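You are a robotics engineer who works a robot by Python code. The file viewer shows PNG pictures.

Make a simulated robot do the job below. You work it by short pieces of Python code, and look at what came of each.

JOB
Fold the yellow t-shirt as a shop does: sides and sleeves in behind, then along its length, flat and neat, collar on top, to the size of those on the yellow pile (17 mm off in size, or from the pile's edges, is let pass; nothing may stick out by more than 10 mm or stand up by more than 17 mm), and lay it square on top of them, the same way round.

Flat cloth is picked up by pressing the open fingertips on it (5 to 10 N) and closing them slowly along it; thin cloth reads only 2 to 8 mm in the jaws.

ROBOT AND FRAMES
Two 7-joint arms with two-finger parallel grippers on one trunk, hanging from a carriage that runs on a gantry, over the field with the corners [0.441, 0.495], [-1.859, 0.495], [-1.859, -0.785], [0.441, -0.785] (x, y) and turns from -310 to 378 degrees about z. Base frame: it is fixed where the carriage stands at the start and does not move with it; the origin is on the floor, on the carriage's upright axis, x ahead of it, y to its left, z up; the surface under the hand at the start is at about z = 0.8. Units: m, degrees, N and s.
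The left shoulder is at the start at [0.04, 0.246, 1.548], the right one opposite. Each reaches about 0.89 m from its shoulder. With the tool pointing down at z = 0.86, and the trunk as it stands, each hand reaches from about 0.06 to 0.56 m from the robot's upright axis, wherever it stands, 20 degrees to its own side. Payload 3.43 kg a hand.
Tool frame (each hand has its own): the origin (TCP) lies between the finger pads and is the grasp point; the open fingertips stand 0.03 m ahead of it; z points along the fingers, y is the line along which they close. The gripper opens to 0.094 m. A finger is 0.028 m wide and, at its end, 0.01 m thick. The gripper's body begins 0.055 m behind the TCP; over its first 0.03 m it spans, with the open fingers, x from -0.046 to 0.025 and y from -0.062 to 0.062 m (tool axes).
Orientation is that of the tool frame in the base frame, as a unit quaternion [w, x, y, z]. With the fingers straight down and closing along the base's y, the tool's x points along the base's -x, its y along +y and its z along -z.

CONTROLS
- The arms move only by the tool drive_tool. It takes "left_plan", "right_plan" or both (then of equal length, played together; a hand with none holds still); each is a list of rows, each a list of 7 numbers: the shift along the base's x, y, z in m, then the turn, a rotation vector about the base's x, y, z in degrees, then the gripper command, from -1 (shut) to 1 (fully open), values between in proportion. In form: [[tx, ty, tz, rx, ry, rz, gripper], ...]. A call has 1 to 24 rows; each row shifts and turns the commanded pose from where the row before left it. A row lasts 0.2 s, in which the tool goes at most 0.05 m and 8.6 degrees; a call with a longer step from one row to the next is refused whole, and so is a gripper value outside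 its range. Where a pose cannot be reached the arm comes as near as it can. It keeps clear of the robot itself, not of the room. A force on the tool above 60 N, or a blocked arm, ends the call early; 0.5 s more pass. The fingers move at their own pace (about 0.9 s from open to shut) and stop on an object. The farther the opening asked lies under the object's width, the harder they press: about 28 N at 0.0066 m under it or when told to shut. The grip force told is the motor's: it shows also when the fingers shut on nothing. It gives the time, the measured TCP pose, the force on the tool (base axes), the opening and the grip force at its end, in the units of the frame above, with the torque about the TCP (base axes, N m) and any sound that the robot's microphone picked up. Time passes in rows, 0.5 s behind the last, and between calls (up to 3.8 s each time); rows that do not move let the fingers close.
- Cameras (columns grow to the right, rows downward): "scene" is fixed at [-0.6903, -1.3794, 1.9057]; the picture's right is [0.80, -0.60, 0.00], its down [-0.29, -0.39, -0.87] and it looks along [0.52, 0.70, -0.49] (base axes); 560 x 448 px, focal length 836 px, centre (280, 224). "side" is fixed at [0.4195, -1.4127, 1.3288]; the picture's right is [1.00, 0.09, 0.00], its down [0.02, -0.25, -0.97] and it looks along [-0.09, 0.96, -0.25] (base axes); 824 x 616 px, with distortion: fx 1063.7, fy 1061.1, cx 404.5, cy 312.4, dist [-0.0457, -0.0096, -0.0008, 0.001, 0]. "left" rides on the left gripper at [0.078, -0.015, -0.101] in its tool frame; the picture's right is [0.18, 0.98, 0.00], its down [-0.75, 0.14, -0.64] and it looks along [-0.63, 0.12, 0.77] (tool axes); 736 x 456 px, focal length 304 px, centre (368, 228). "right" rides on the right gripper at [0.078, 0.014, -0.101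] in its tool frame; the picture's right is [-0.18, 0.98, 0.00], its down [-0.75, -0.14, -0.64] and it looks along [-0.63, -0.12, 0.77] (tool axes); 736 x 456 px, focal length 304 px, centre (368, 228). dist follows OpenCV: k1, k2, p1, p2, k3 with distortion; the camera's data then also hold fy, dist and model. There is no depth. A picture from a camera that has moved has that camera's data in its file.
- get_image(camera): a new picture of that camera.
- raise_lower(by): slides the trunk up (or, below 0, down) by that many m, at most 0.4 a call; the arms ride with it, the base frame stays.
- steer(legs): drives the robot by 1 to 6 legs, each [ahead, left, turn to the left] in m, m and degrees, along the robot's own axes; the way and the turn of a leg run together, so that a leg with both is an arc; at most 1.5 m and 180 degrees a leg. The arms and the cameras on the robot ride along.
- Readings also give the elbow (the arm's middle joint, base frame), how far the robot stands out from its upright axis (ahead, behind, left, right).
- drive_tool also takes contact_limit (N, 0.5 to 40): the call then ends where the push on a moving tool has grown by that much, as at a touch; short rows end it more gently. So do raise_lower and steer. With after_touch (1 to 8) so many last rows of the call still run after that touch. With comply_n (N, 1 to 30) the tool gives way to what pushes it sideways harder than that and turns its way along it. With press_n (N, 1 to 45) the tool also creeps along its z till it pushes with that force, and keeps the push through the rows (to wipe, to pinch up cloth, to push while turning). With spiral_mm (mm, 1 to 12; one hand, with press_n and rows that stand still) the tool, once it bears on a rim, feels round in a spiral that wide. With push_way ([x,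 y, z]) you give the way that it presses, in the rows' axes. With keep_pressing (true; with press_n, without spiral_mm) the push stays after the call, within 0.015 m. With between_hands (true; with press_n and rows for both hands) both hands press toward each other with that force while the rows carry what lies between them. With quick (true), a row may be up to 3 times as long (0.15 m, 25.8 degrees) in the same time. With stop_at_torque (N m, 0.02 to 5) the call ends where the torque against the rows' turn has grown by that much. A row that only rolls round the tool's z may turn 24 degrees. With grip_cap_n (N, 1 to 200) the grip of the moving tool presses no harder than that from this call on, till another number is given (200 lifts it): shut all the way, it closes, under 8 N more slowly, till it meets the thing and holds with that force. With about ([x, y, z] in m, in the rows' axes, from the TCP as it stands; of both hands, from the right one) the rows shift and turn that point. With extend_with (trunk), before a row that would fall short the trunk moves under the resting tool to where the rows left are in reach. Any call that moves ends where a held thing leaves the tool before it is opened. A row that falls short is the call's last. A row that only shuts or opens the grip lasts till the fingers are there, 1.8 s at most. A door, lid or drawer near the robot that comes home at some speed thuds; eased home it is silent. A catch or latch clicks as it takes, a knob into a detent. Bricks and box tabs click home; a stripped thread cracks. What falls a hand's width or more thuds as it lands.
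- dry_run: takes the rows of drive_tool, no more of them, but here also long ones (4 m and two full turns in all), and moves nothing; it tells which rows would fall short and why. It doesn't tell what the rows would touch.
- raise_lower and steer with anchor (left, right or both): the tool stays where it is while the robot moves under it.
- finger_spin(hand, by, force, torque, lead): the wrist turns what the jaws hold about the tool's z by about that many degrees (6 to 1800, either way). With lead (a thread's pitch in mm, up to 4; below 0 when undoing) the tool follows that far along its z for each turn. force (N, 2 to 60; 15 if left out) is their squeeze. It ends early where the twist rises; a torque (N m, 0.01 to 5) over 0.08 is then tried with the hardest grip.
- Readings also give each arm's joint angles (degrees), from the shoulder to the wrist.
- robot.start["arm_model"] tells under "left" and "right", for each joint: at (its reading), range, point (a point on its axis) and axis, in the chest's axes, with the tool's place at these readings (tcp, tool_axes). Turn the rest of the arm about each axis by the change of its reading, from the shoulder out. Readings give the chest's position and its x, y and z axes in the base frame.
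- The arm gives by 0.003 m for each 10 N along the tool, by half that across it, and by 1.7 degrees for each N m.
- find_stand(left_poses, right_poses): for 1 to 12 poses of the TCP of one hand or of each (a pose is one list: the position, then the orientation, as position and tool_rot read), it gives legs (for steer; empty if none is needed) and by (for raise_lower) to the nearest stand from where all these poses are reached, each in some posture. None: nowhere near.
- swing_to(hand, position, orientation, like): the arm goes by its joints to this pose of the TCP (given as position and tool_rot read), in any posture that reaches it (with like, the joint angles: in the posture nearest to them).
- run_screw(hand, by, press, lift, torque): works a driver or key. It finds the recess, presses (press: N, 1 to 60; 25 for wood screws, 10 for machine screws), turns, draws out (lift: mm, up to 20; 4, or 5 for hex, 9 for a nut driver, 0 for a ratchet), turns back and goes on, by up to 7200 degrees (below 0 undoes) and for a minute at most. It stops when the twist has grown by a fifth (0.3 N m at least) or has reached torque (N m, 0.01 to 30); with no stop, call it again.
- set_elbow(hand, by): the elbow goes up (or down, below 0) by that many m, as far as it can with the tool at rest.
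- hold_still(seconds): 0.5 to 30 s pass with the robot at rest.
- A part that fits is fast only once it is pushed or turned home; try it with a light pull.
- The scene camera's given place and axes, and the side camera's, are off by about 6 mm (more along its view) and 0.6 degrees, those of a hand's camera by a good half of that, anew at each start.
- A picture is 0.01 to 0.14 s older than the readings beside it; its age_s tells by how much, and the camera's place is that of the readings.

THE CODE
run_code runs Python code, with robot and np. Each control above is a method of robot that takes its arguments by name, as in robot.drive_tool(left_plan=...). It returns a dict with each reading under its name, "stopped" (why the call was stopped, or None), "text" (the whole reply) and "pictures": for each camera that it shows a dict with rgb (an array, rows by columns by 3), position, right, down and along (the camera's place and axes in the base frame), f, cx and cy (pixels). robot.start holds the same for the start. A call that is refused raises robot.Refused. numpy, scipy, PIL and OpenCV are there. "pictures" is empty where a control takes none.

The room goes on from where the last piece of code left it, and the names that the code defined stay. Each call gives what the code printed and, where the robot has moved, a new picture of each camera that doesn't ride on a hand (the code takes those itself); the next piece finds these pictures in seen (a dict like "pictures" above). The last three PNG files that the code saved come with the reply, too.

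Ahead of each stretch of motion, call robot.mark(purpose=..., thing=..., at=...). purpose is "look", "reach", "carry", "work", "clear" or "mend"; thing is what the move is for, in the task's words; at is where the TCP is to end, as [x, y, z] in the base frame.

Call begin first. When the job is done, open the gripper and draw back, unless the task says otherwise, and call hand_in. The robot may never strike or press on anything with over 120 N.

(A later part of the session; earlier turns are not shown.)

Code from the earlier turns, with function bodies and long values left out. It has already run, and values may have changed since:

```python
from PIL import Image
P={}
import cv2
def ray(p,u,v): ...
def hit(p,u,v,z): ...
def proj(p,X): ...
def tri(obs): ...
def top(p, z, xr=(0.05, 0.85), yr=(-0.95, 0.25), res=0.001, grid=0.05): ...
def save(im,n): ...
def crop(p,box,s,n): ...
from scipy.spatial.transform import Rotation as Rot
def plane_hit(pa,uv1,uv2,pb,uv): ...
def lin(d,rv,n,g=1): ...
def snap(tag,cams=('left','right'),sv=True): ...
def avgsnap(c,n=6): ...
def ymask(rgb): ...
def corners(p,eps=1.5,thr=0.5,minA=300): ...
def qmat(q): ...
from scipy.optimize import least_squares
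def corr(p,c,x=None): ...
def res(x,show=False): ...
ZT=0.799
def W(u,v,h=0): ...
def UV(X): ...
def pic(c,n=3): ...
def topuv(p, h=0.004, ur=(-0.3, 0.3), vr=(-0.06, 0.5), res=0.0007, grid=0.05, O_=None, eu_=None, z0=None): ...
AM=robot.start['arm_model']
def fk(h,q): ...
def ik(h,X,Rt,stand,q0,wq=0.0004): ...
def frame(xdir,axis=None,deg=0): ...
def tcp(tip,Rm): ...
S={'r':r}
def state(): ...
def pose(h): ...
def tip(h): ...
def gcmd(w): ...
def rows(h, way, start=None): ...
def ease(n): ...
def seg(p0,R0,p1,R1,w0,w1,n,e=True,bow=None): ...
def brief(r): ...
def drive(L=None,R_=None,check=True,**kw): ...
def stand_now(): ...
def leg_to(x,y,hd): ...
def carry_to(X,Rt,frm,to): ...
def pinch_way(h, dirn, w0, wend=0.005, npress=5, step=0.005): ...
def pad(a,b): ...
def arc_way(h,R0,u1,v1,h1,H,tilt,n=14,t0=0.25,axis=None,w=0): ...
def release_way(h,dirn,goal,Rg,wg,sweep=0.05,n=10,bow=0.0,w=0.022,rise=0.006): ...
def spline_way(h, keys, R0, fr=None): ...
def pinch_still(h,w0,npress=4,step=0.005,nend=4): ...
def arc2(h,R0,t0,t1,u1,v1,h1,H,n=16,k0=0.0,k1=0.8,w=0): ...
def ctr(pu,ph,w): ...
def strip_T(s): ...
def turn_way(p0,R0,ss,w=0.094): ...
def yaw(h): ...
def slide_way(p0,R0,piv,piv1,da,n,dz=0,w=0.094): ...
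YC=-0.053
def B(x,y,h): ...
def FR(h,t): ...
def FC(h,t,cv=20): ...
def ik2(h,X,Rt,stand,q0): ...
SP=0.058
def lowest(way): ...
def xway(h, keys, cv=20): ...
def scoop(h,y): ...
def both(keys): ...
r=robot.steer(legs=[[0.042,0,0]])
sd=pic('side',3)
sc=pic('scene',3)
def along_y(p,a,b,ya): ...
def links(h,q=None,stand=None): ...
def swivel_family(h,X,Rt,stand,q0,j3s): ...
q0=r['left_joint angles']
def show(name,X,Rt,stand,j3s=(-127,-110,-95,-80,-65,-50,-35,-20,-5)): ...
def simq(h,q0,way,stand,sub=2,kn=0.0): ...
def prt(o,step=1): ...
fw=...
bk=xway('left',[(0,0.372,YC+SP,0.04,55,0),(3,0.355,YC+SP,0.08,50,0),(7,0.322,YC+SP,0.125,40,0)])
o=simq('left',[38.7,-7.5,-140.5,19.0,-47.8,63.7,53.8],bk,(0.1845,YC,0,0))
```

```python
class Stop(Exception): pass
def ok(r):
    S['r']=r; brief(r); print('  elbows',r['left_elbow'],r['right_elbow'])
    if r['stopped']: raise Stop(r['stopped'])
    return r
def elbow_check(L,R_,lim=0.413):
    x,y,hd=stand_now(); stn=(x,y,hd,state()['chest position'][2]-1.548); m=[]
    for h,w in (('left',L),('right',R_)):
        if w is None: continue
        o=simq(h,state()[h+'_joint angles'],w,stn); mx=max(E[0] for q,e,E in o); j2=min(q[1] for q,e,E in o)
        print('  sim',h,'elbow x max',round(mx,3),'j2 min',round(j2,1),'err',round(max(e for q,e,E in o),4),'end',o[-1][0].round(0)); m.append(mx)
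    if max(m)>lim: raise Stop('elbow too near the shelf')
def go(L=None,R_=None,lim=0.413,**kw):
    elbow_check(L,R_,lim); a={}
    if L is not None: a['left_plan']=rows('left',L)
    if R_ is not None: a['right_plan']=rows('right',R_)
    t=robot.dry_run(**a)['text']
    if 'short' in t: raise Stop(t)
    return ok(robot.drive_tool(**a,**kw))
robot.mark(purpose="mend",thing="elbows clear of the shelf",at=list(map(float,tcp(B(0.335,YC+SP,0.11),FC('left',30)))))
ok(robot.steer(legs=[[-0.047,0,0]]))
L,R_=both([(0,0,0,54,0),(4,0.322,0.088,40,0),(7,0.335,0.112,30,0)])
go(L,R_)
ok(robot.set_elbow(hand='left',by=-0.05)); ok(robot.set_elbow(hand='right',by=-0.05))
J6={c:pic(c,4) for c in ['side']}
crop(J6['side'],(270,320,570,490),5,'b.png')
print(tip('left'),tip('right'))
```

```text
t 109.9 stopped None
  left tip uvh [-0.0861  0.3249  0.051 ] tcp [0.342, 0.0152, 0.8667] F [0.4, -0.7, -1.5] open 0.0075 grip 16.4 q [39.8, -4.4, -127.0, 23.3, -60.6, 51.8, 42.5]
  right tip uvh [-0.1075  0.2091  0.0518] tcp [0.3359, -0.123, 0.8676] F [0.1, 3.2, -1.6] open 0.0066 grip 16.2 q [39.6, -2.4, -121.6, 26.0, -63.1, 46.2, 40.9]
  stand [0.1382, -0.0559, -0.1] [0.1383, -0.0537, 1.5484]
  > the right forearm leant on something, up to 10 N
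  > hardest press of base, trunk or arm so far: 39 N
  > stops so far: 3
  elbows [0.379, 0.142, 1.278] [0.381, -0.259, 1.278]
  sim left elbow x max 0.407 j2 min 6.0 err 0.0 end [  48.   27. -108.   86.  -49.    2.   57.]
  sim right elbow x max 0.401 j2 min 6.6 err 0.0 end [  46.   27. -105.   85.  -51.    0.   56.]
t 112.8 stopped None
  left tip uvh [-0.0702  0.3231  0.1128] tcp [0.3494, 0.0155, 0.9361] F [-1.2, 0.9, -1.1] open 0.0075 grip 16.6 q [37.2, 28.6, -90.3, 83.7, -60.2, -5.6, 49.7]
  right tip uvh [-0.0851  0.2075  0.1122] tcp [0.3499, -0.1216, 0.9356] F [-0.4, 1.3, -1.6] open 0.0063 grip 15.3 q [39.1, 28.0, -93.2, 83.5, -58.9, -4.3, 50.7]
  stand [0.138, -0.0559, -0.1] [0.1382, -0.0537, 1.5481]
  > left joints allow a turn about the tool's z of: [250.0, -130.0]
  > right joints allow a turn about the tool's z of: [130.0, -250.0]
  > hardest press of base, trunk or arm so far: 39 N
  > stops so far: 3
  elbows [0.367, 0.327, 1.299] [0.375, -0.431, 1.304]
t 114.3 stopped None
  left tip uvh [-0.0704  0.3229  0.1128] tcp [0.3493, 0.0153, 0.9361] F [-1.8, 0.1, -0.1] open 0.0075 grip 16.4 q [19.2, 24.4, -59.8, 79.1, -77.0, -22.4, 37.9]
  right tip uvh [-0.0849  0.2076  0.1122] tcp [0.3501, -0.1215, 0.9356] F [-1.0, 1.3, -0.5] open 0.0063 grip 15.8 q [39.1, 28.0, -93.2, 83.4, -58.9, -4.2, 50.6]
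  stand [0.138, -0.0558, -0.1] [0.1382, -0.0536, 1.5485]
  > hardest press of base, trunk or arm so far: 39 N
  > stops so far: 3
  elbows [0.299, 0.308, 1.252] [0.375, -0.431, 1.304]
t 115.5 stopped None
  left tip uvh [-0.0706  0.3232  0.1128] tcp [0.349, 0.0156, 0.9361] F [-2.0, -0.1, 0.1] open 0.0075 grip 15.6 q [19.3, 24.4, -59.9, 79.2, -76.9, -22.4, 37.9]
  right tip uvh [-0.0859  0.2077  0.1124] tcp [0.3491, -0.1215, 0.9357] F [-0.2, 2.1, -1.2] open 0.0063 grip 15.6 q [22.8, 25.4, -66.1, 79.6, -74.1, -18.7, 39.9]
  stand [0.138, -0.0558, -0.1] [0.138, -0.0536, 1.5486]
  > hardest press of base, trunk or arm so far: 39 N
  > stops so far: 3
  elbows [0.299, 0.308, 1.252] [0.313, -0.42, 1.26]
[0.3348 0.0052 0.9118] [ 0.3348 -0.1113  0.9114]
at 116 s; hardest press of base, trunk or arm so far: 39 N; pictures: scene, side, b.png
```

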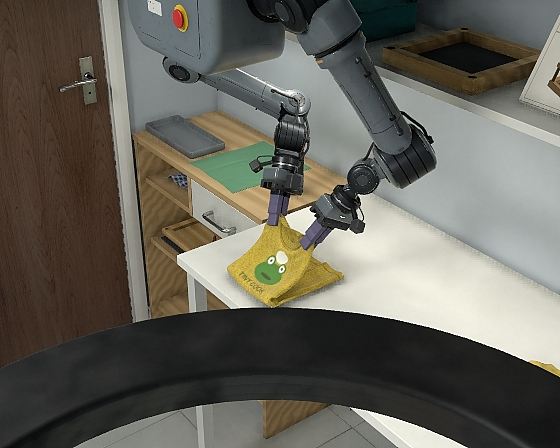

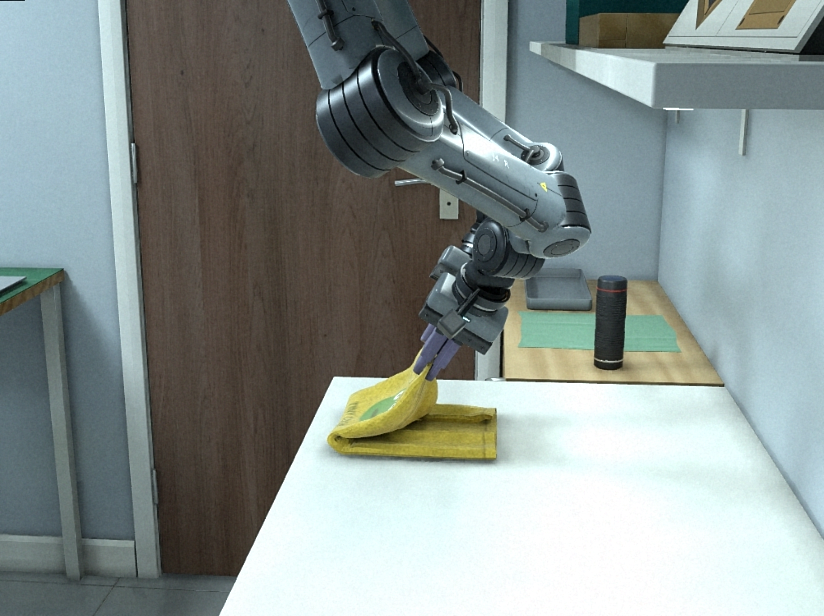

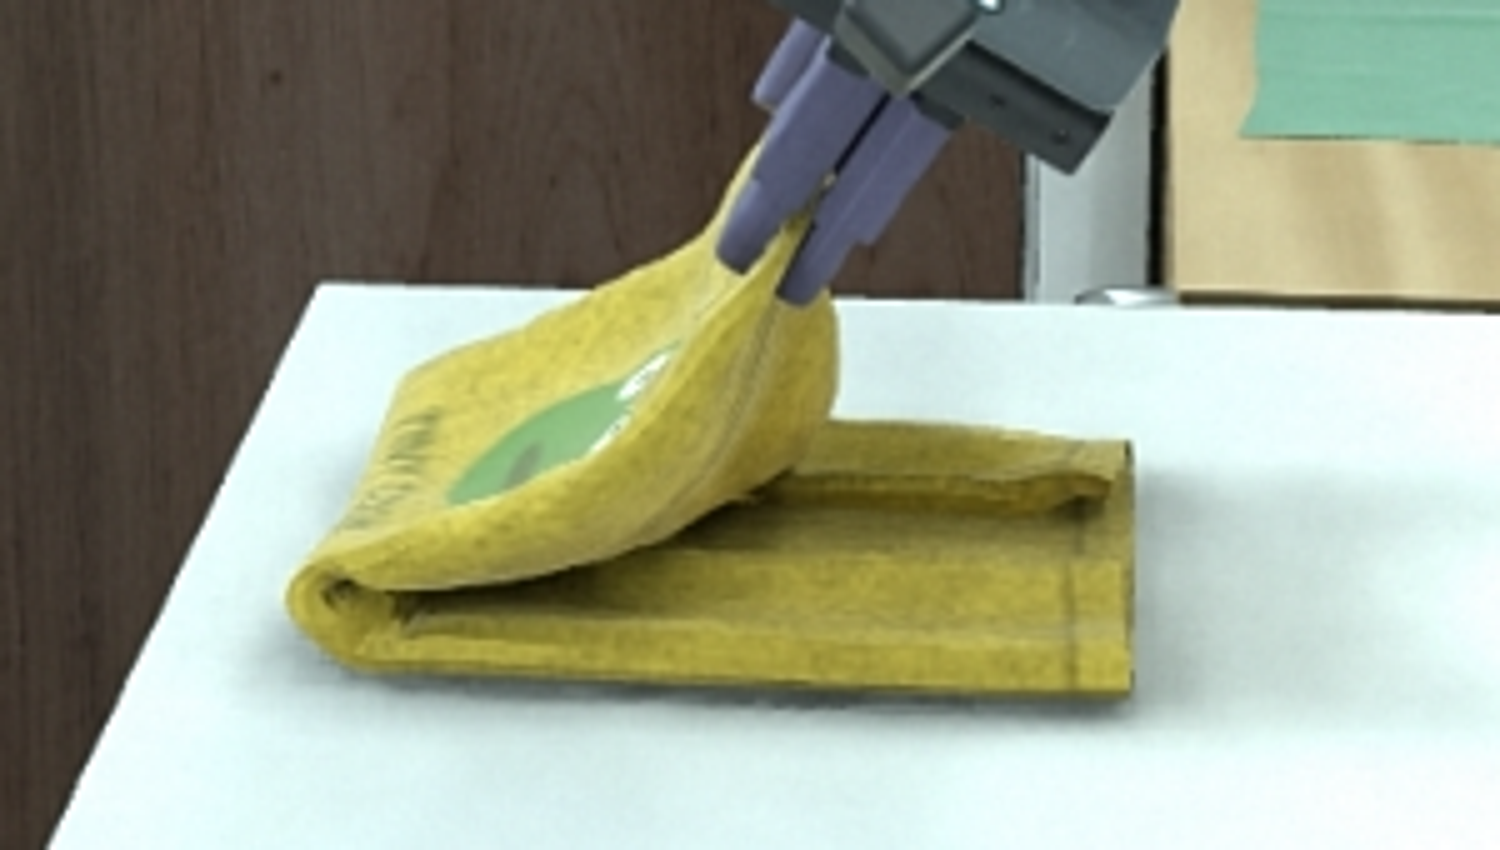

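```python
robot.mark(purpose="work",thing="yellow t-shirt: fold along its length, collar on top",at=list(map(float,tcp(B(0.397,YC+SP,0.038),FC('left',36)))))
L,R_=both([(0,0,0,30,0),(2,0.340,0.128,29,0),(5,0.358,0.138,28,0)])
go(L,R_)
J7={c:pic(c,4) for c in ['side']}
crop(J7['side'],(270,320,570,490),5,'b.png')
def edge_px(p,rows_,x0,x1,thr=0.3):
    m=cv2.GaussianBlur(ymask(p['rgb']),(0,0),0.8); out=[]
    for rr in rows_:
        idx=np.where(m[rr,x0:x1]>thr)[0]
        if len(idx): out.append((rr,x0+idx[0]-0.5,x0+idx[-1]+0.5))
    return out
print(edge_px(J7['side'],range(428,460,4),300,520))
```

```text
sim left elbow x max 0.309 j2 min 25.1 err 0.0 end [ 21.  25. -59.  83. -80. -23.  41.]
  sim right elbow x max 0.322 j2 min 26.3 err 0.0 end [ 25.  27. -65.  84. -76. -19.  43.]
t 117.9 stopped None
  left tip uvh [-0.048   0.3194  0.1376] tcp [0.3711, 0.0146, 0.9615] F [-2.7, 0.9, -1.6] open 0.0075 grip 16.1 q [26.2, 27.2, -67.0, 84.5, -75.4, -18.2, 44.3]
  right tip uvh [-0.0625  0.2051  0.1384] tcp [0.3716, -0.1212, 0.9623] F [-0.5, 1.5, 0.5] open 0.0063 grip 15.8 q [28.6, 28.1, -71.0, 85.3, -72.8, -15.7, 45.8]
  stand [0.138, -0.0559, -0.1] [0.138, -0.0537, 1.548]
  > left joints allow a turn about the tool's z of: [250.0, -130.0]
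  > right joints allow a turn about the tool's z of: [130.0, -250.0]
  > hardest press of base, trunk or arm so far: 39 N
  > stops so far: 3
  elbows [0.328, 0.322, 1.271] [0.337, -0.434, 1.278]
[(428, np.float64(353.5), np.float64(495.5)), (432, np.float64(351.5), np.float64(496.5)), (436, np.float64(348.5), np.float64(496.5)), (440, np.float64(346.5), np.float64(495.5)), (444, np.float64(344.5), np.float64(495.5)), (448, np.float64(344.5), np.float64(495.5)), (452, np.float64(346.5), np.float64(495.5)), (456, np.float64(393.5), np.float64(495.5))]
at 118 s; hardest press of base, trunk or arm so far: 39 N; pictures: scene, side, b.png
```

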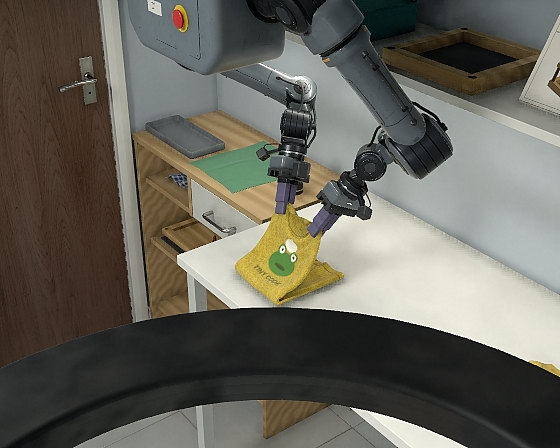

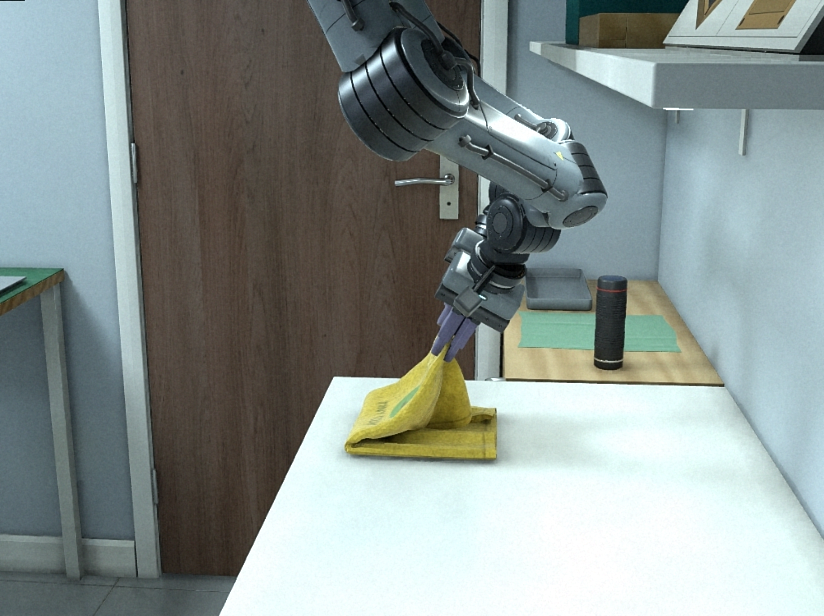

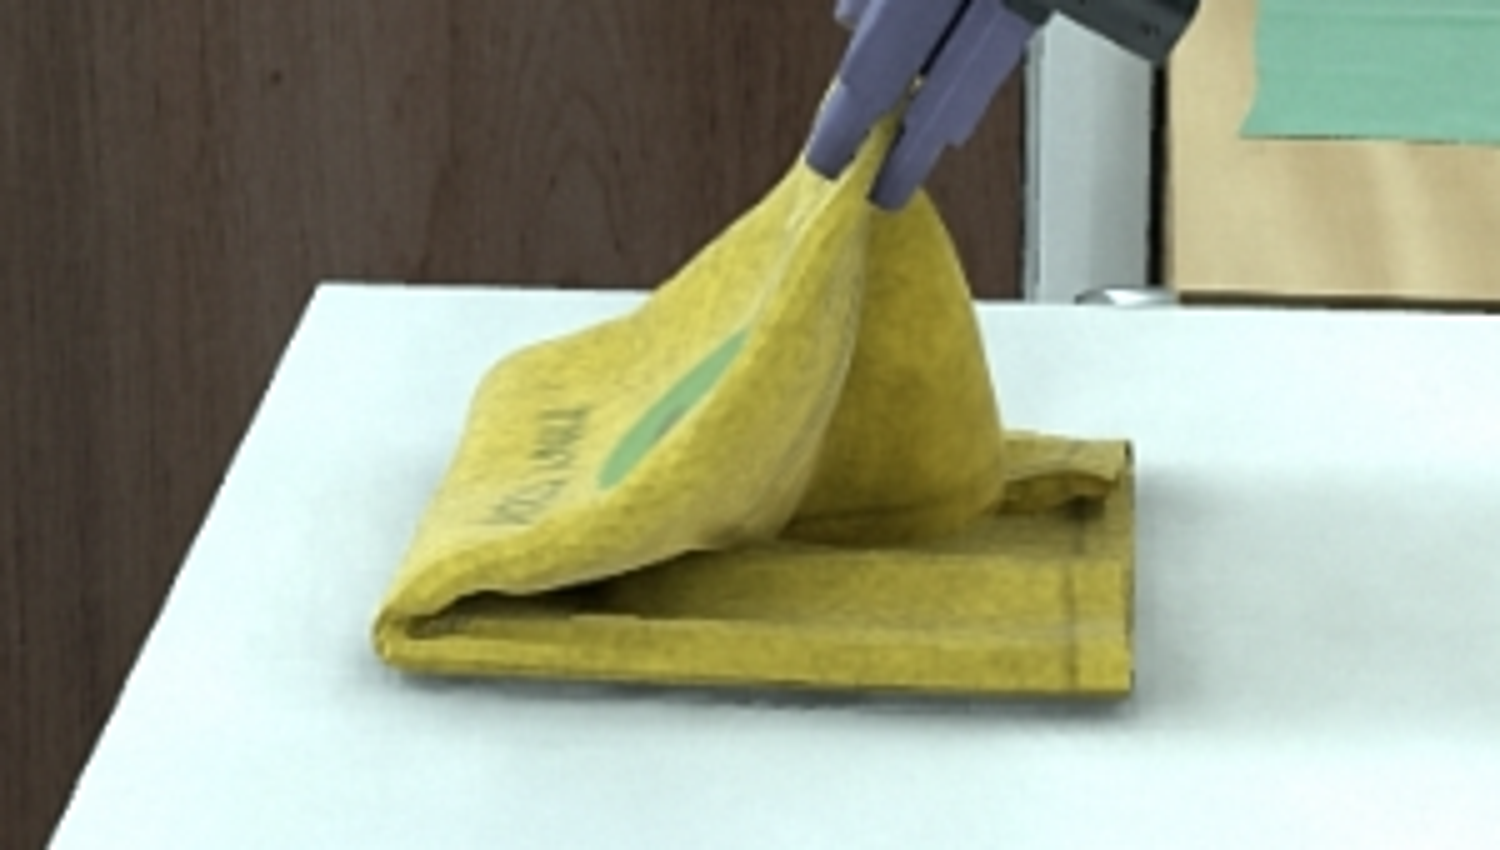

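```python
J7.update({c:pic(c,4) for c in ['left','right','scene']})
crop(J7['left'],(180,0,600,280),3,'a.png'); crop(J7['right'],(140,0,560,280),3,'b.png'); crop(J7['scene'],(225,190,355,310),8,'c.png')
print(hit(J7['side'],344.5,446,0.81))
```

```text
[ 0.2351 -0.1247  0.81  ]
at 124 s; hardest press of base, trunk or arm so far: 39 N; pictures: a.png, b.png, c.png
```

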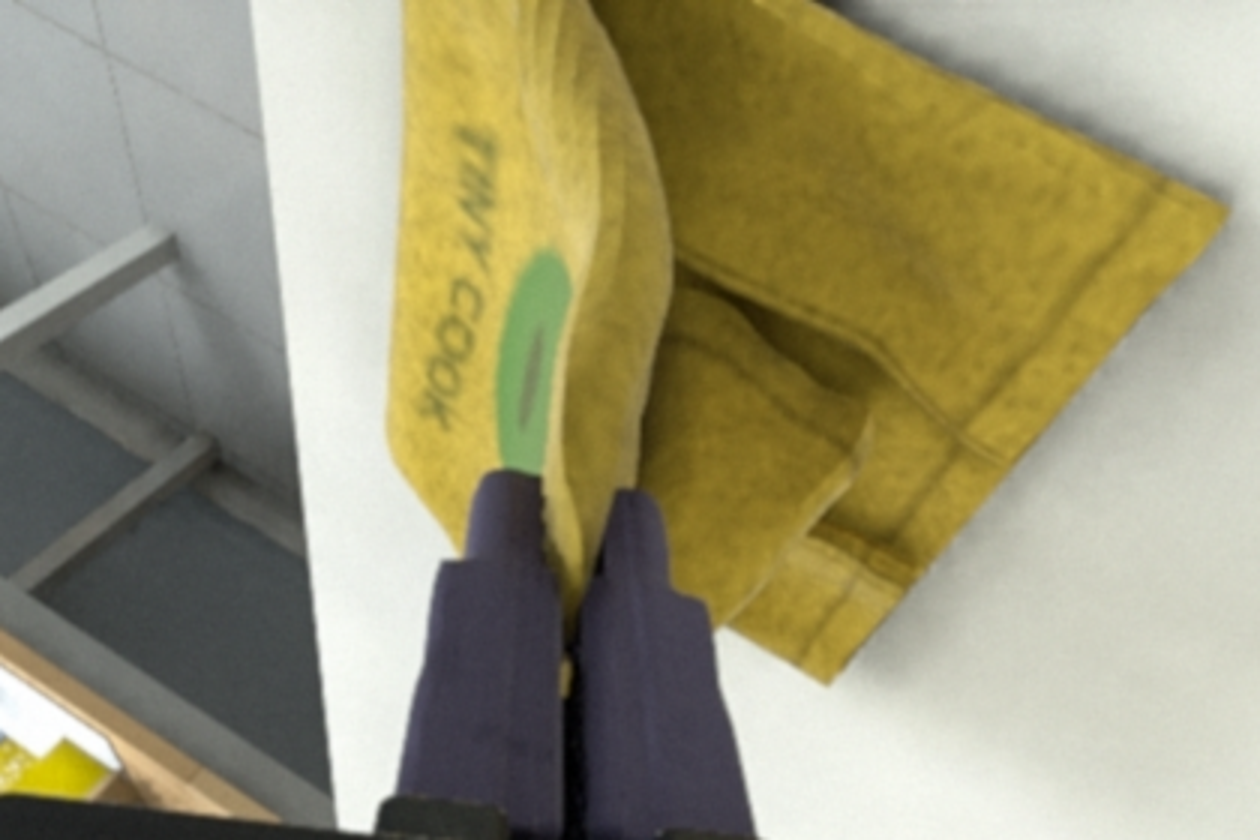

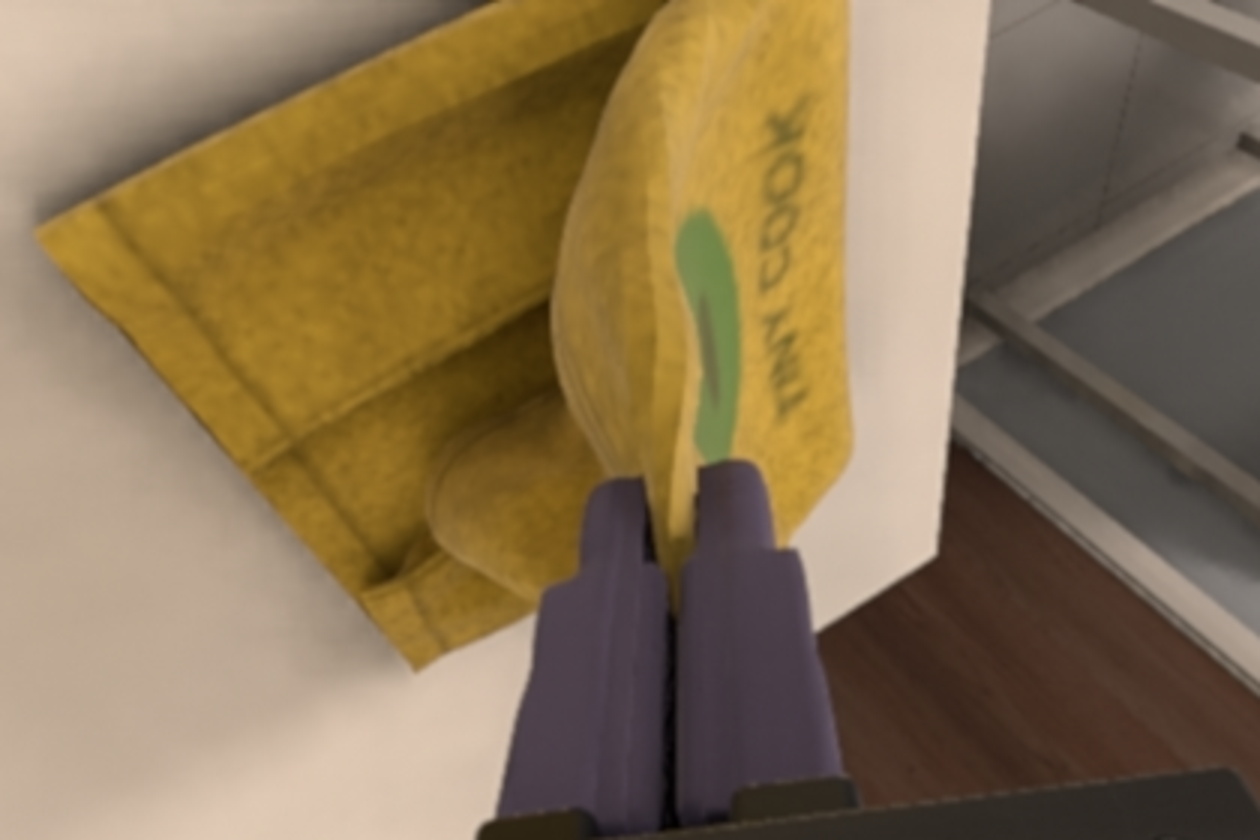

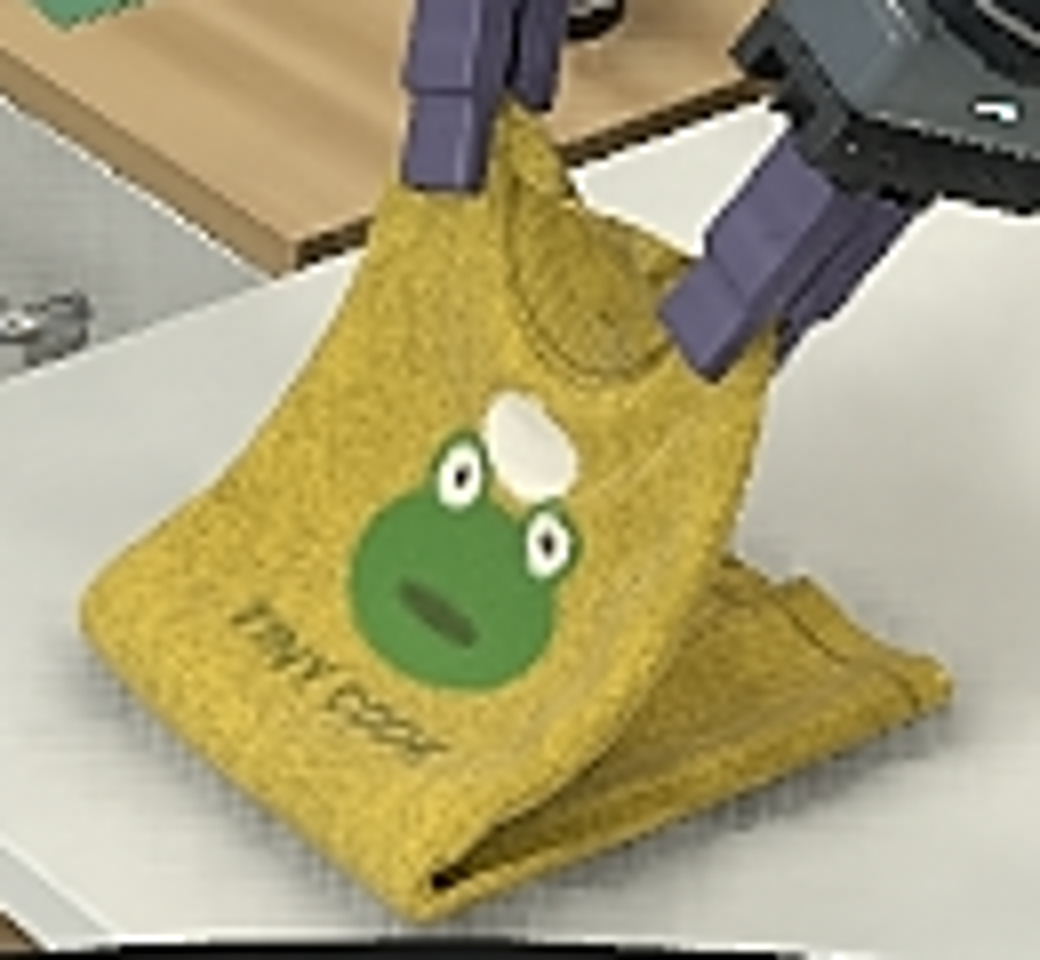

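```python
for n,o in {'tip':[(J7['left'],469.5,135),(J7['right'],282,167),(J7['side'],470,418)],
 'flapL hem corner':[(J7['left'],514,154),(J7['right'],262,197)],
 'flapR hem corner':[(J7['left'],482,197),(J7['right'],223,157)],
 'hem L':[(J7['left'],589.5,69.5),(J7['right'],278.5,223)],
 'hem R':[(J7['left'],456.5,228),(J7['right'],152,78)],
 }.items():
    X,e=tri(o); print(n,X,e)
for z in (0.808,0.815,0.825): print(z,hit(J7['left'],410,96,z),hit(J7['left'],405,84,z))
```

```text
tip [ 0.3918 -0.0328  0.8162] [array([2.2, 3.2]), array([0.4, 3.5]), array([-3.,  2.])]
flapL hem corner [ 0.4221 -0.0229  0.8222] [array([-2.1, -1.4]), array([-1.6,  1.2])]
flapR hem corner [ 0.4255 -0.0773  0.82  ] [array([-1.4, -1. ]), array([-1.6,  1.1])]
hem L [0.4277 0.0385 0.8071] [array([-1.4, -0.8]), array([-0.7,  0.5])]
hem R [ 0.4279 -0.1416  0.8128] [array([-0.8, -0.6]), array([-1.7,  1. ])]
0.808 [ 0.3309 -0.0319  0.808 ] [ 0.3238 -0.0246  0.808 ]
0.815 [ 0.3328 -0.027   0.815 ] [ 0.3259 -0.0199  0.815 ]
0.825 [ 0.3356 -0.0199  0.825 ] [ 0.329  -0.0132  0.825 ]
at 124 s; hardest press of base, trunk or arm so far: 39 N; pictures: none, as the robot has not moved
```

```python
K=[(3,0.346,0.146,0.017,28),(6,0.366,0.118,0.024,30),(9,0.386,0.080,0.013,34),(12,0.396,0.048,0.002,38),(14,0.398,0.038,0.0,39)]
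ways=[]
for h,sg in (('left',1),('right',-1)):
    X=tip(h); k=[(0,X[0],X[1],X[2]-ZT,28,0)]
    for i,x,hh,dy,t in K:
        d=np.array([x-0.243,hh-0.012]); d/=np.linalg.norm(d); sl=0.5*dy if h=='left' else 0.05*dy
        k.append((i,x-sl*d[0],YC+sg*SP+dy,hh-sl*d[1],t,0))
    ways.append(xway(h,k))
go(*ways,lim=0.408)
J8={c:pic(c,4) for c in ['left','right','side','scene']}
save(np.vstack([J8['left']['rgb'],J8['right']['rgb']]),'a.png')
crop(J8['side'],(270,340,570,490),5,'b.png')
crop(J8['scene'],(215,200,365,315),8,'c.png')
print(edge_px(J8['side'],range(428,460,4),300,520))
```

```text
sim left elbow x max 0.392 j2 min -4.1 err 0.0 end [  41.   -4. -111.   17.  -64.   33.   30.]
  sim right elbow x max 0.392 j2 min -4.2 err 0.0 end [  41.   -4. -111.   18.  -64.   34.   31.]
t 131.4 stopped None
  left tip uvh [-0.007   0.3146  0.0387] tcp [0.4166, 0.0153, 0.8598] F [0.7, 0.3, -1.0] open 0.0075 grip 16.9 q [41.0, -3.6, -108.0, 17.7, -64.7, 30.9, 28.7]
  right tip uvh [-0.0227  0.1994  0.0379] tcp [0.4162, -0.1212, 0.859] F [-0.5, 2.4, -0.2] open 0.0063 grip 15.5 q [41.0, -4.9, -110.0, 16.2, -64.5, 32.3, 28.9]
  stand [0.138, -0.0559, -0.1] [0.1382, -0.0536, 1.5492]
  > left joints allow a turn about the tool's z of: [250.0, -140.0]
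  > right joints allow a turn about the tool's z of: [140.0, -250.0]
  > hardest press of base, trunk or arm so far: 39 N
  > stops so far: 3
  elbows [0.392, 0.1411, 1.289] [0.39, -0.242, 1.289]
[(428, np.float64(353.5), np.float64(477.5)), (432, np.float64(352.5), np.float64(496.5)), (436, np.float64(351.5), np.float64(496.5)), (440, np.float64(349.5), np.float64(495.5)), (444, np.float64(348.5), np.float64(495.5)), (448, np.float64(348.5), np.float64(495.5)), (452, np.float64(351.5), np.float64(496.5)), (456, np.float64(393.5), np.float64(495.5))]
at 133 s; hardest press of base, trunk or arm so far: 39 N; pictures: scene, side, a.png, b.png, c.png
```

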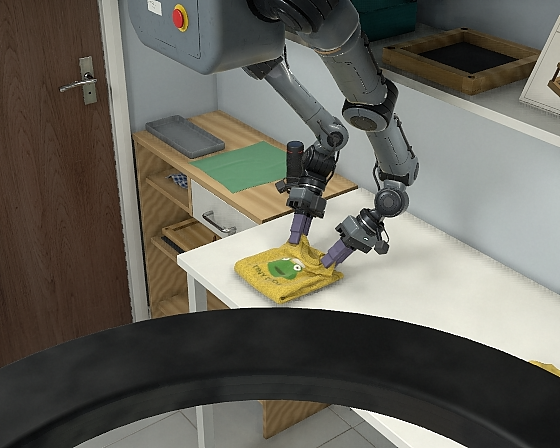

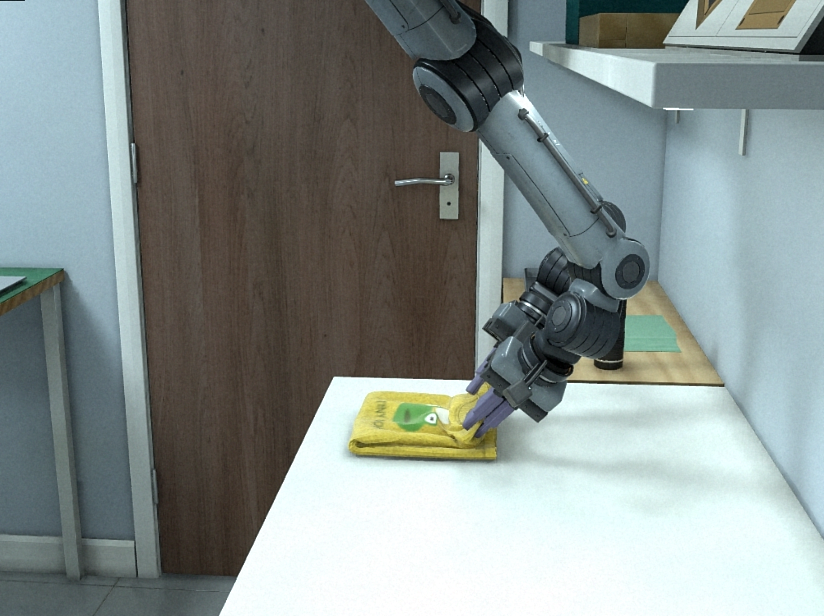

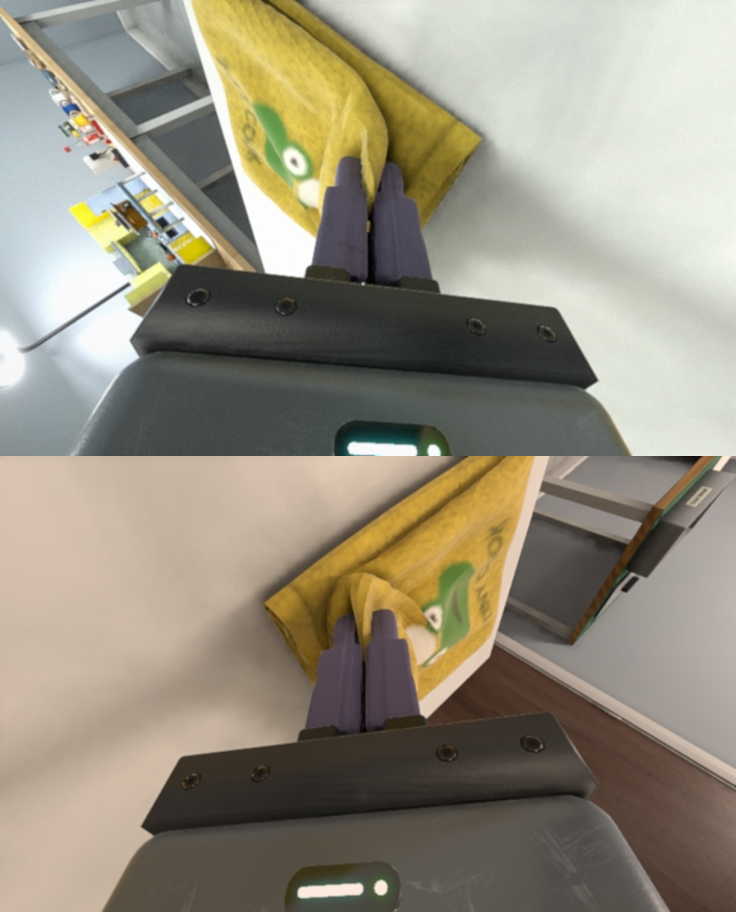

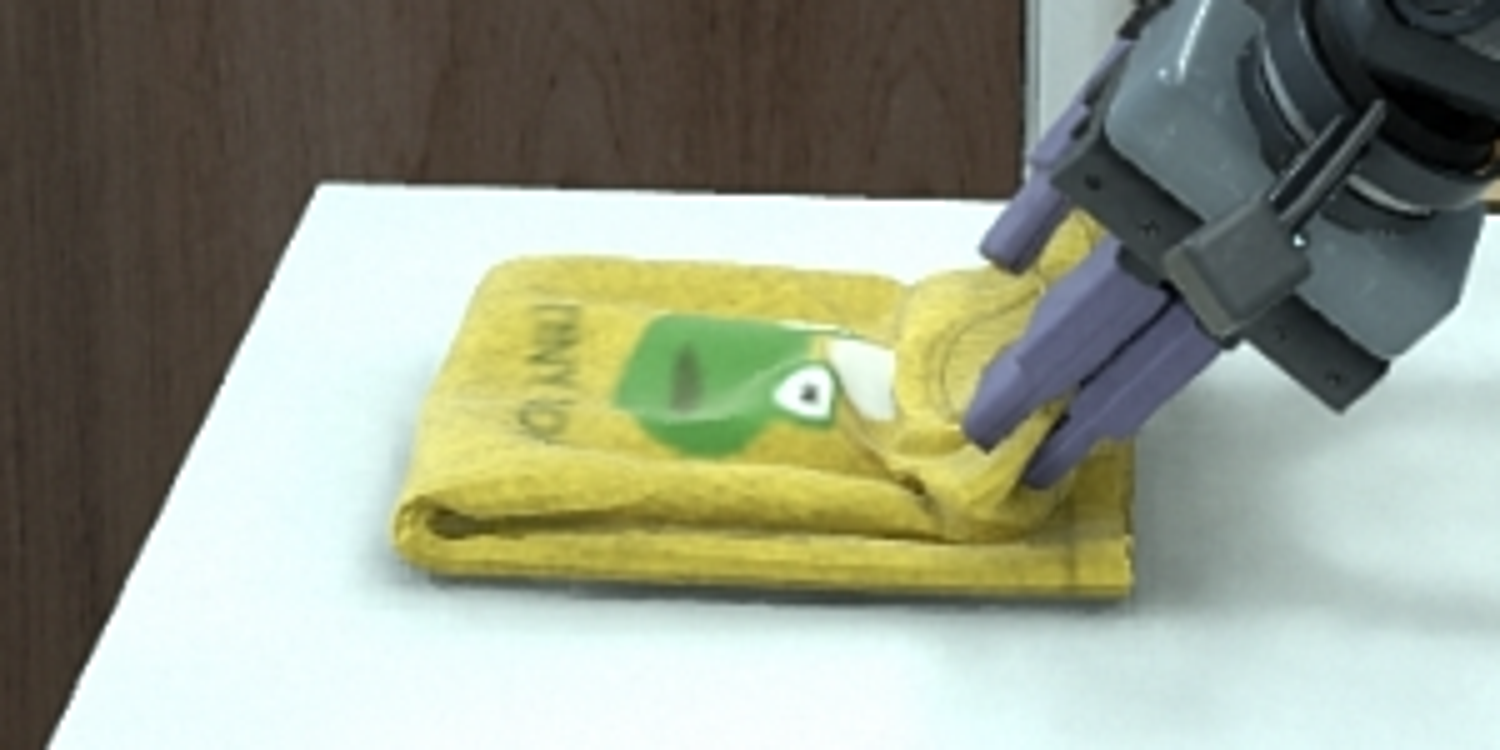

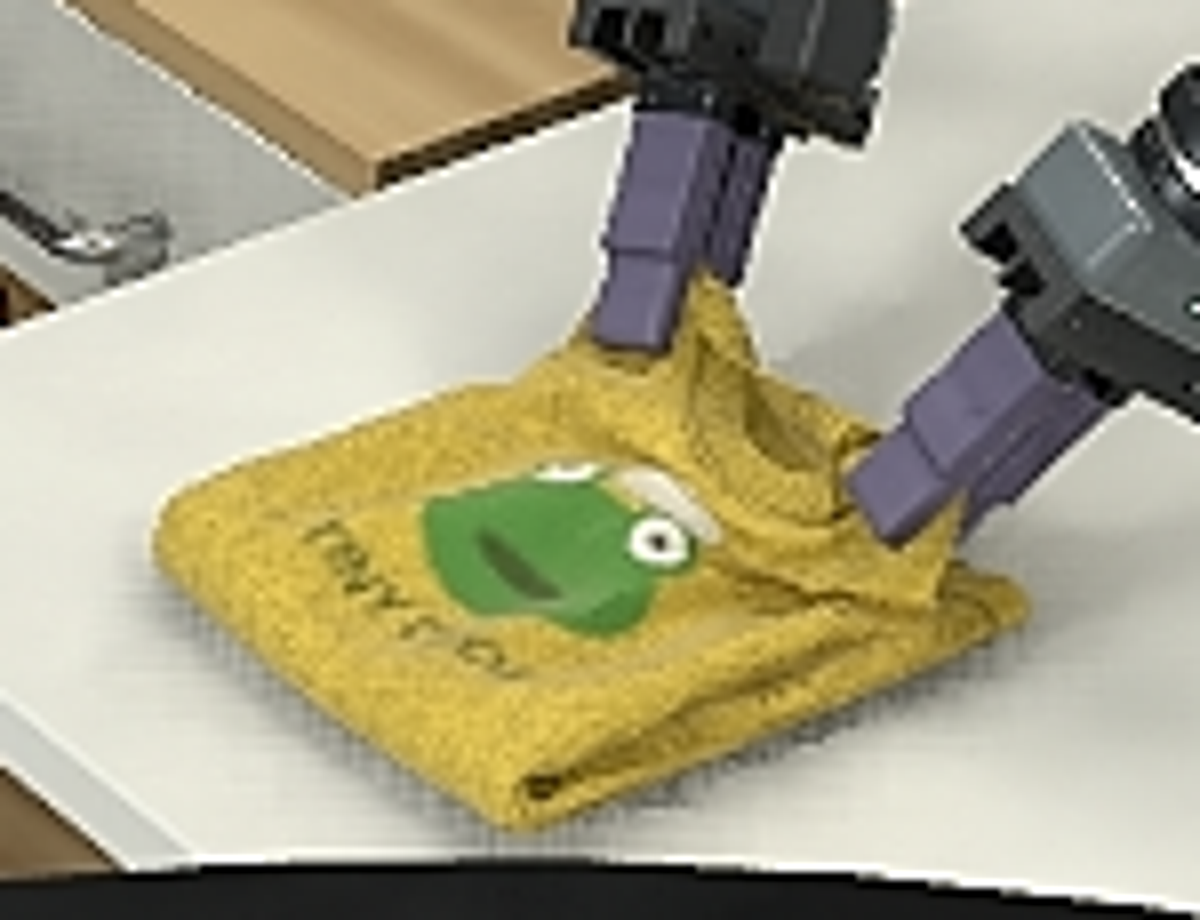

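```python
L,R_=both([(0,0,0,39,0),(3,0.385,0.09,33,0),(6,0.335,0.148,20,0),(9,0.26,0.172,2,0),(12,0.175,0.165,-15,0),(15,0.108,0.143,-26,0),(18,0.075,0.122,-32,0)])
robot.mark(purpose="mend",thing="yellow t-shirt: open the cross fold again",at=list(map(float,L[-1][0])))
prt(simq('left',state()['left_joint angles'],L,(*stand_now(),0)),2)
go(L,R_,lim=0.414)
J9={c:pic(c,4) for c in ['left','right','side','scene']}
save(np.vstack([J9['left']['rgb'],J9['right']['rgb']]),'a.png')
crop(J9['side'],(190,300,520,480),5,'b.png')
```

```text
[  43.    7. -100.   39.  -64.   19.   35.] 0.0 [0.404 0.206 1.294]
    [ 42.  20. -94.  66. -62.   6.  44.] 0.0 [0.398 0.28  1.304]
    [ 41.  31. -93.  90. -58.  -9.  53.] 0.0 [0.378 0.34  1.316]
    [ 37.  38. -95. 109. -50. -27.  54.] 0.0 [0.35  0.379 1.321]
    [  31.   44. -103.  121.  -29.  -48.   40.] 0.0 [0.31  0.404 1.316]
    [  26.   40. -128.  121.   34.  -57.   -5.] 0.0 [0.284 0.39  1.292]
    [  12.   31. -134.  112.   72.  -48.  -34.] 0.0 [0.22  0.35  1.249]
    [   2.   26. -136.  100.   82.  -40.  -39.] 0.0 [0.17  0.323 1.234]
    [  -5.   24. -133.   90.   84.  -34.  -39.] 0.0 [0.132 0.309 1.232]
    [  -7.   23. -132.   86.   84.  -32.  -38.] 0.0 [0.119 0.304 1.232]
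  sim left elbow x max 0.404 j2 min 7.2 err 0.0 end [  -7.   23. -133.   85.   84.  -33.  -38.]
  sim right elbow x max 0.404 j2 min 6.9 err 0.0 end [  -7.   23. -133.   85.   84.  -33.  -38.]
t 139.0 stopped None
  left tip uvh [-0.3282  0.3576  0.1214] tcp [0.0601, 0.0156, 0.9444] F [1.0, 0.4, 1.0] open 0.0075 grip 15.7 q [-19.7, 29.6, -110.3, 88.9, 71.4, -19.8, -45.4]
  right tip uvh [-0.343   0.2422  0.1219] tcp [0.0607, -0.1213, 0.9448] F [1.8, -0.2, -1.8] open 0.0048 grip 28.1 q [-19.5, 29.8, -110.3, 89.1, 70.9, -19.4, -45.1]
  stand [0.138, -0.0559, -0.1] [0.1382, -0.0536, 1.548]
  > left joints allow a turn about the tool's z of: [130.0, -250.0]
  > right joints allow a turn about the tool's z of: [250.0, -130.0]
  > hardest press of base, trunk or arm so far: 39 N
  > stops so far: 3
  elbows [0.064, 0.334, 1.261] [0.065, -0.442, 1.261]
at 139 s; hardest press of base, trunk or arm so far: 39 N; pictures: scene, side, a.png, b.png
```

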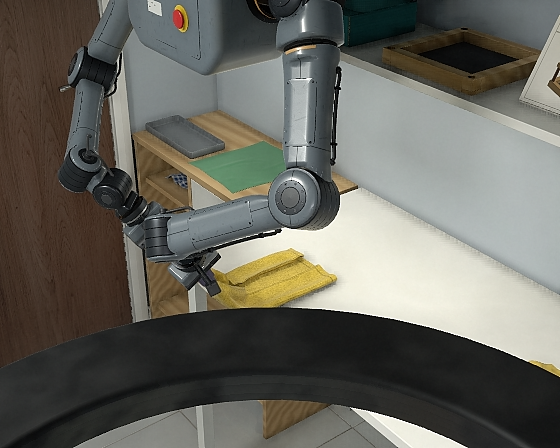

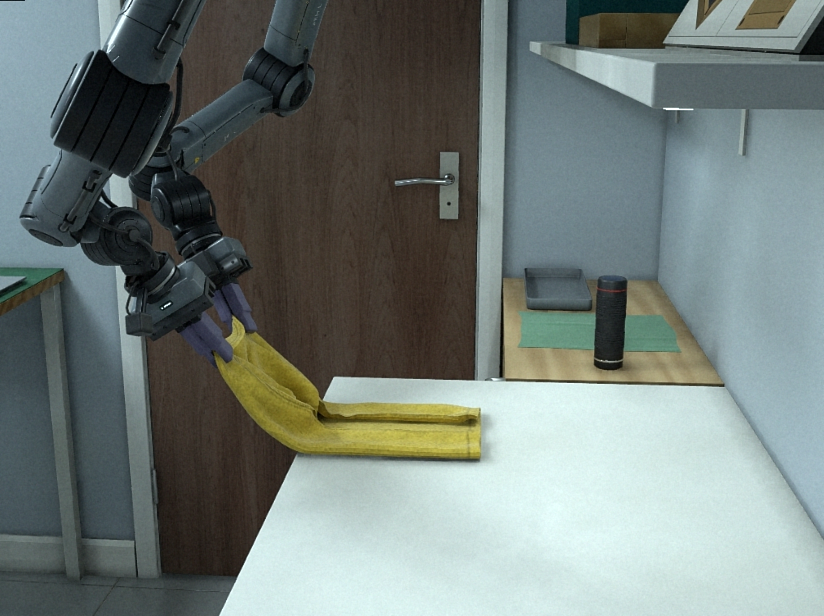

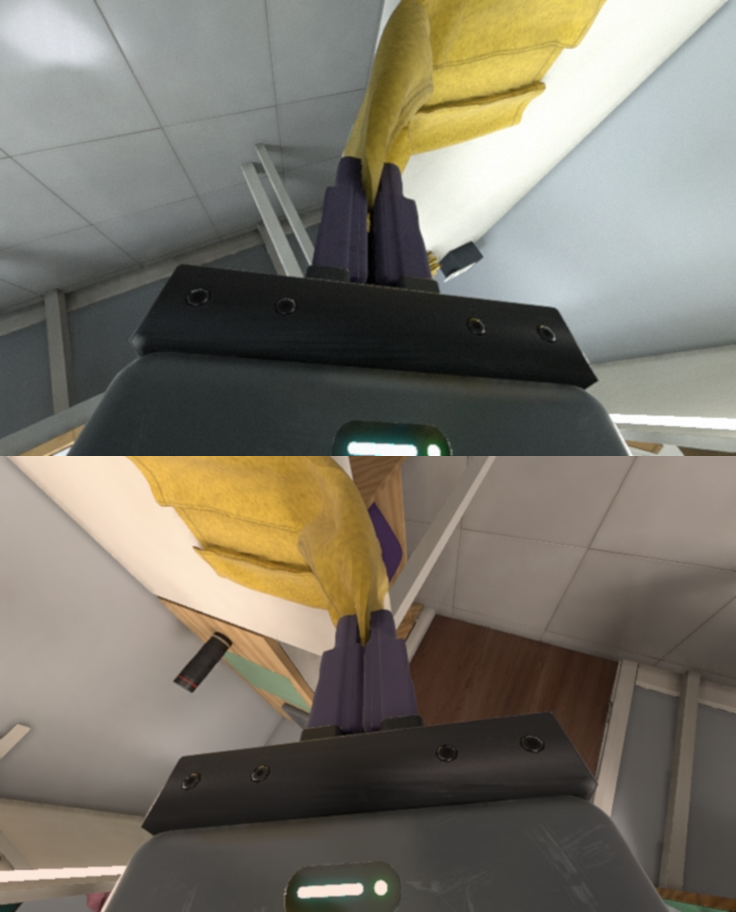

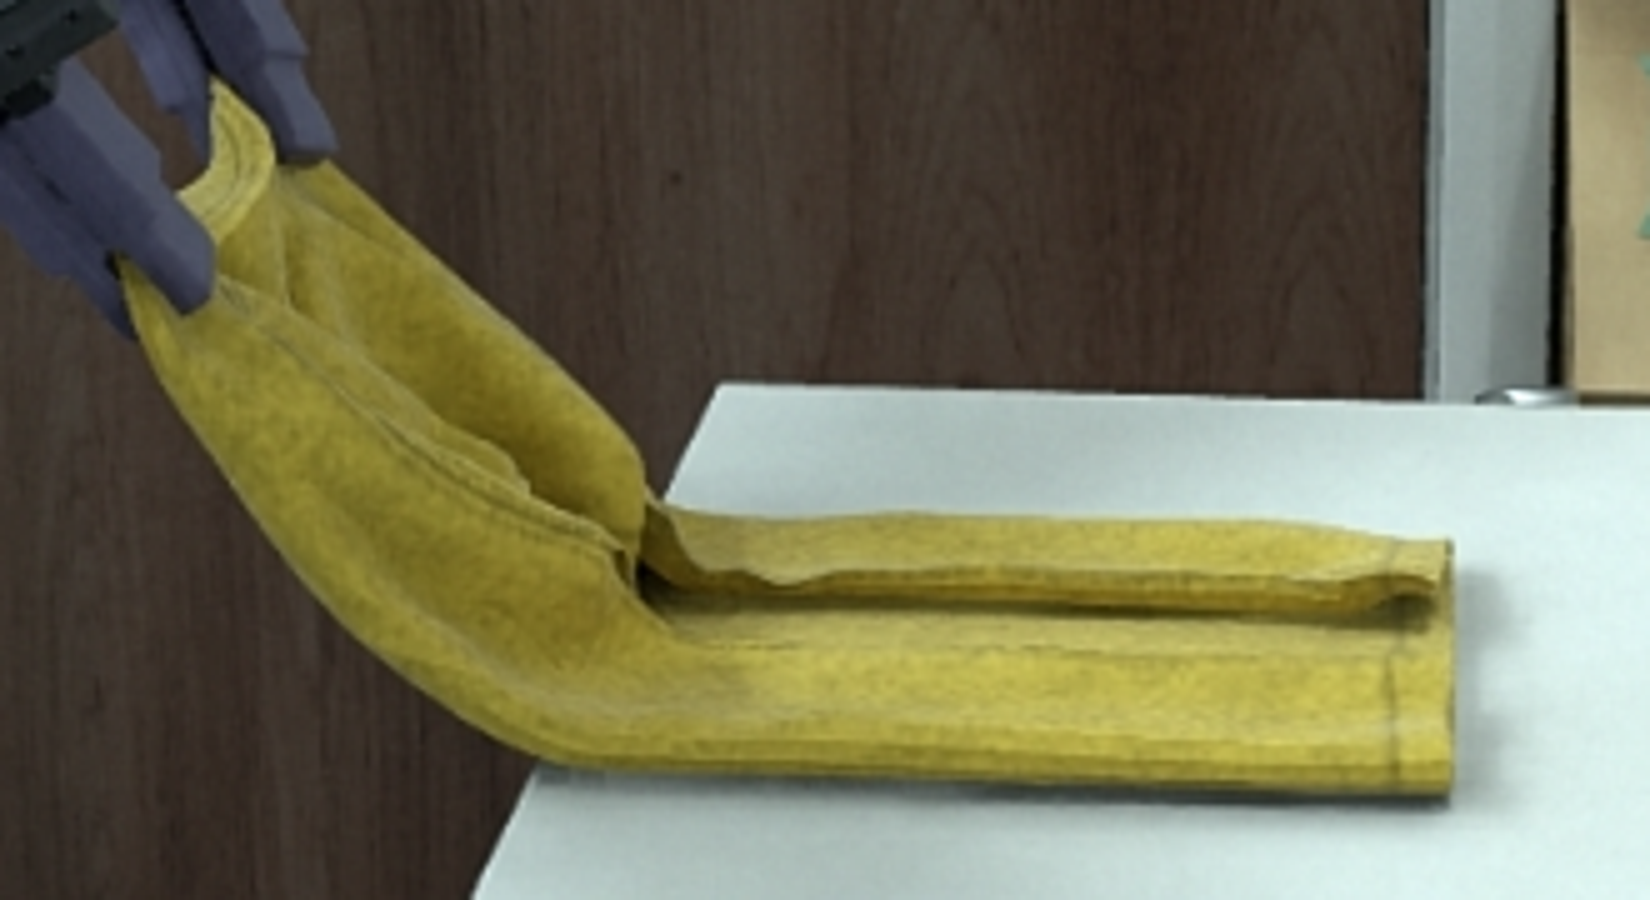

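```python
J9={c:pic(c,10) for c in ['left','right','side','scene']}
def enh(p,box,s,n):
    a=np.array(Image.fromarray(p['rgb']).crop(box).resize(((box[2]-box[0])*s,(box[3]-box[1])*s),Image.LANCZOS)).astype(float)
    b=cv2.GaussianBlur(a,(0,0),s*6); save(np.clip(a+1.3*(a-b),0,255).astype(np.uint8),n)
enh(J9['side'],(205,310,375,465),7,'a.png')
enh(J9['left'],(320,0,520,200),5,'b.png'); enh(J9['right'],(220,0,420,200),5,'c.png')
```

```text
at 139 s; hardest press of base, trunk or arm so far: 39 N; pictures: a.png, b.png, c.png
```

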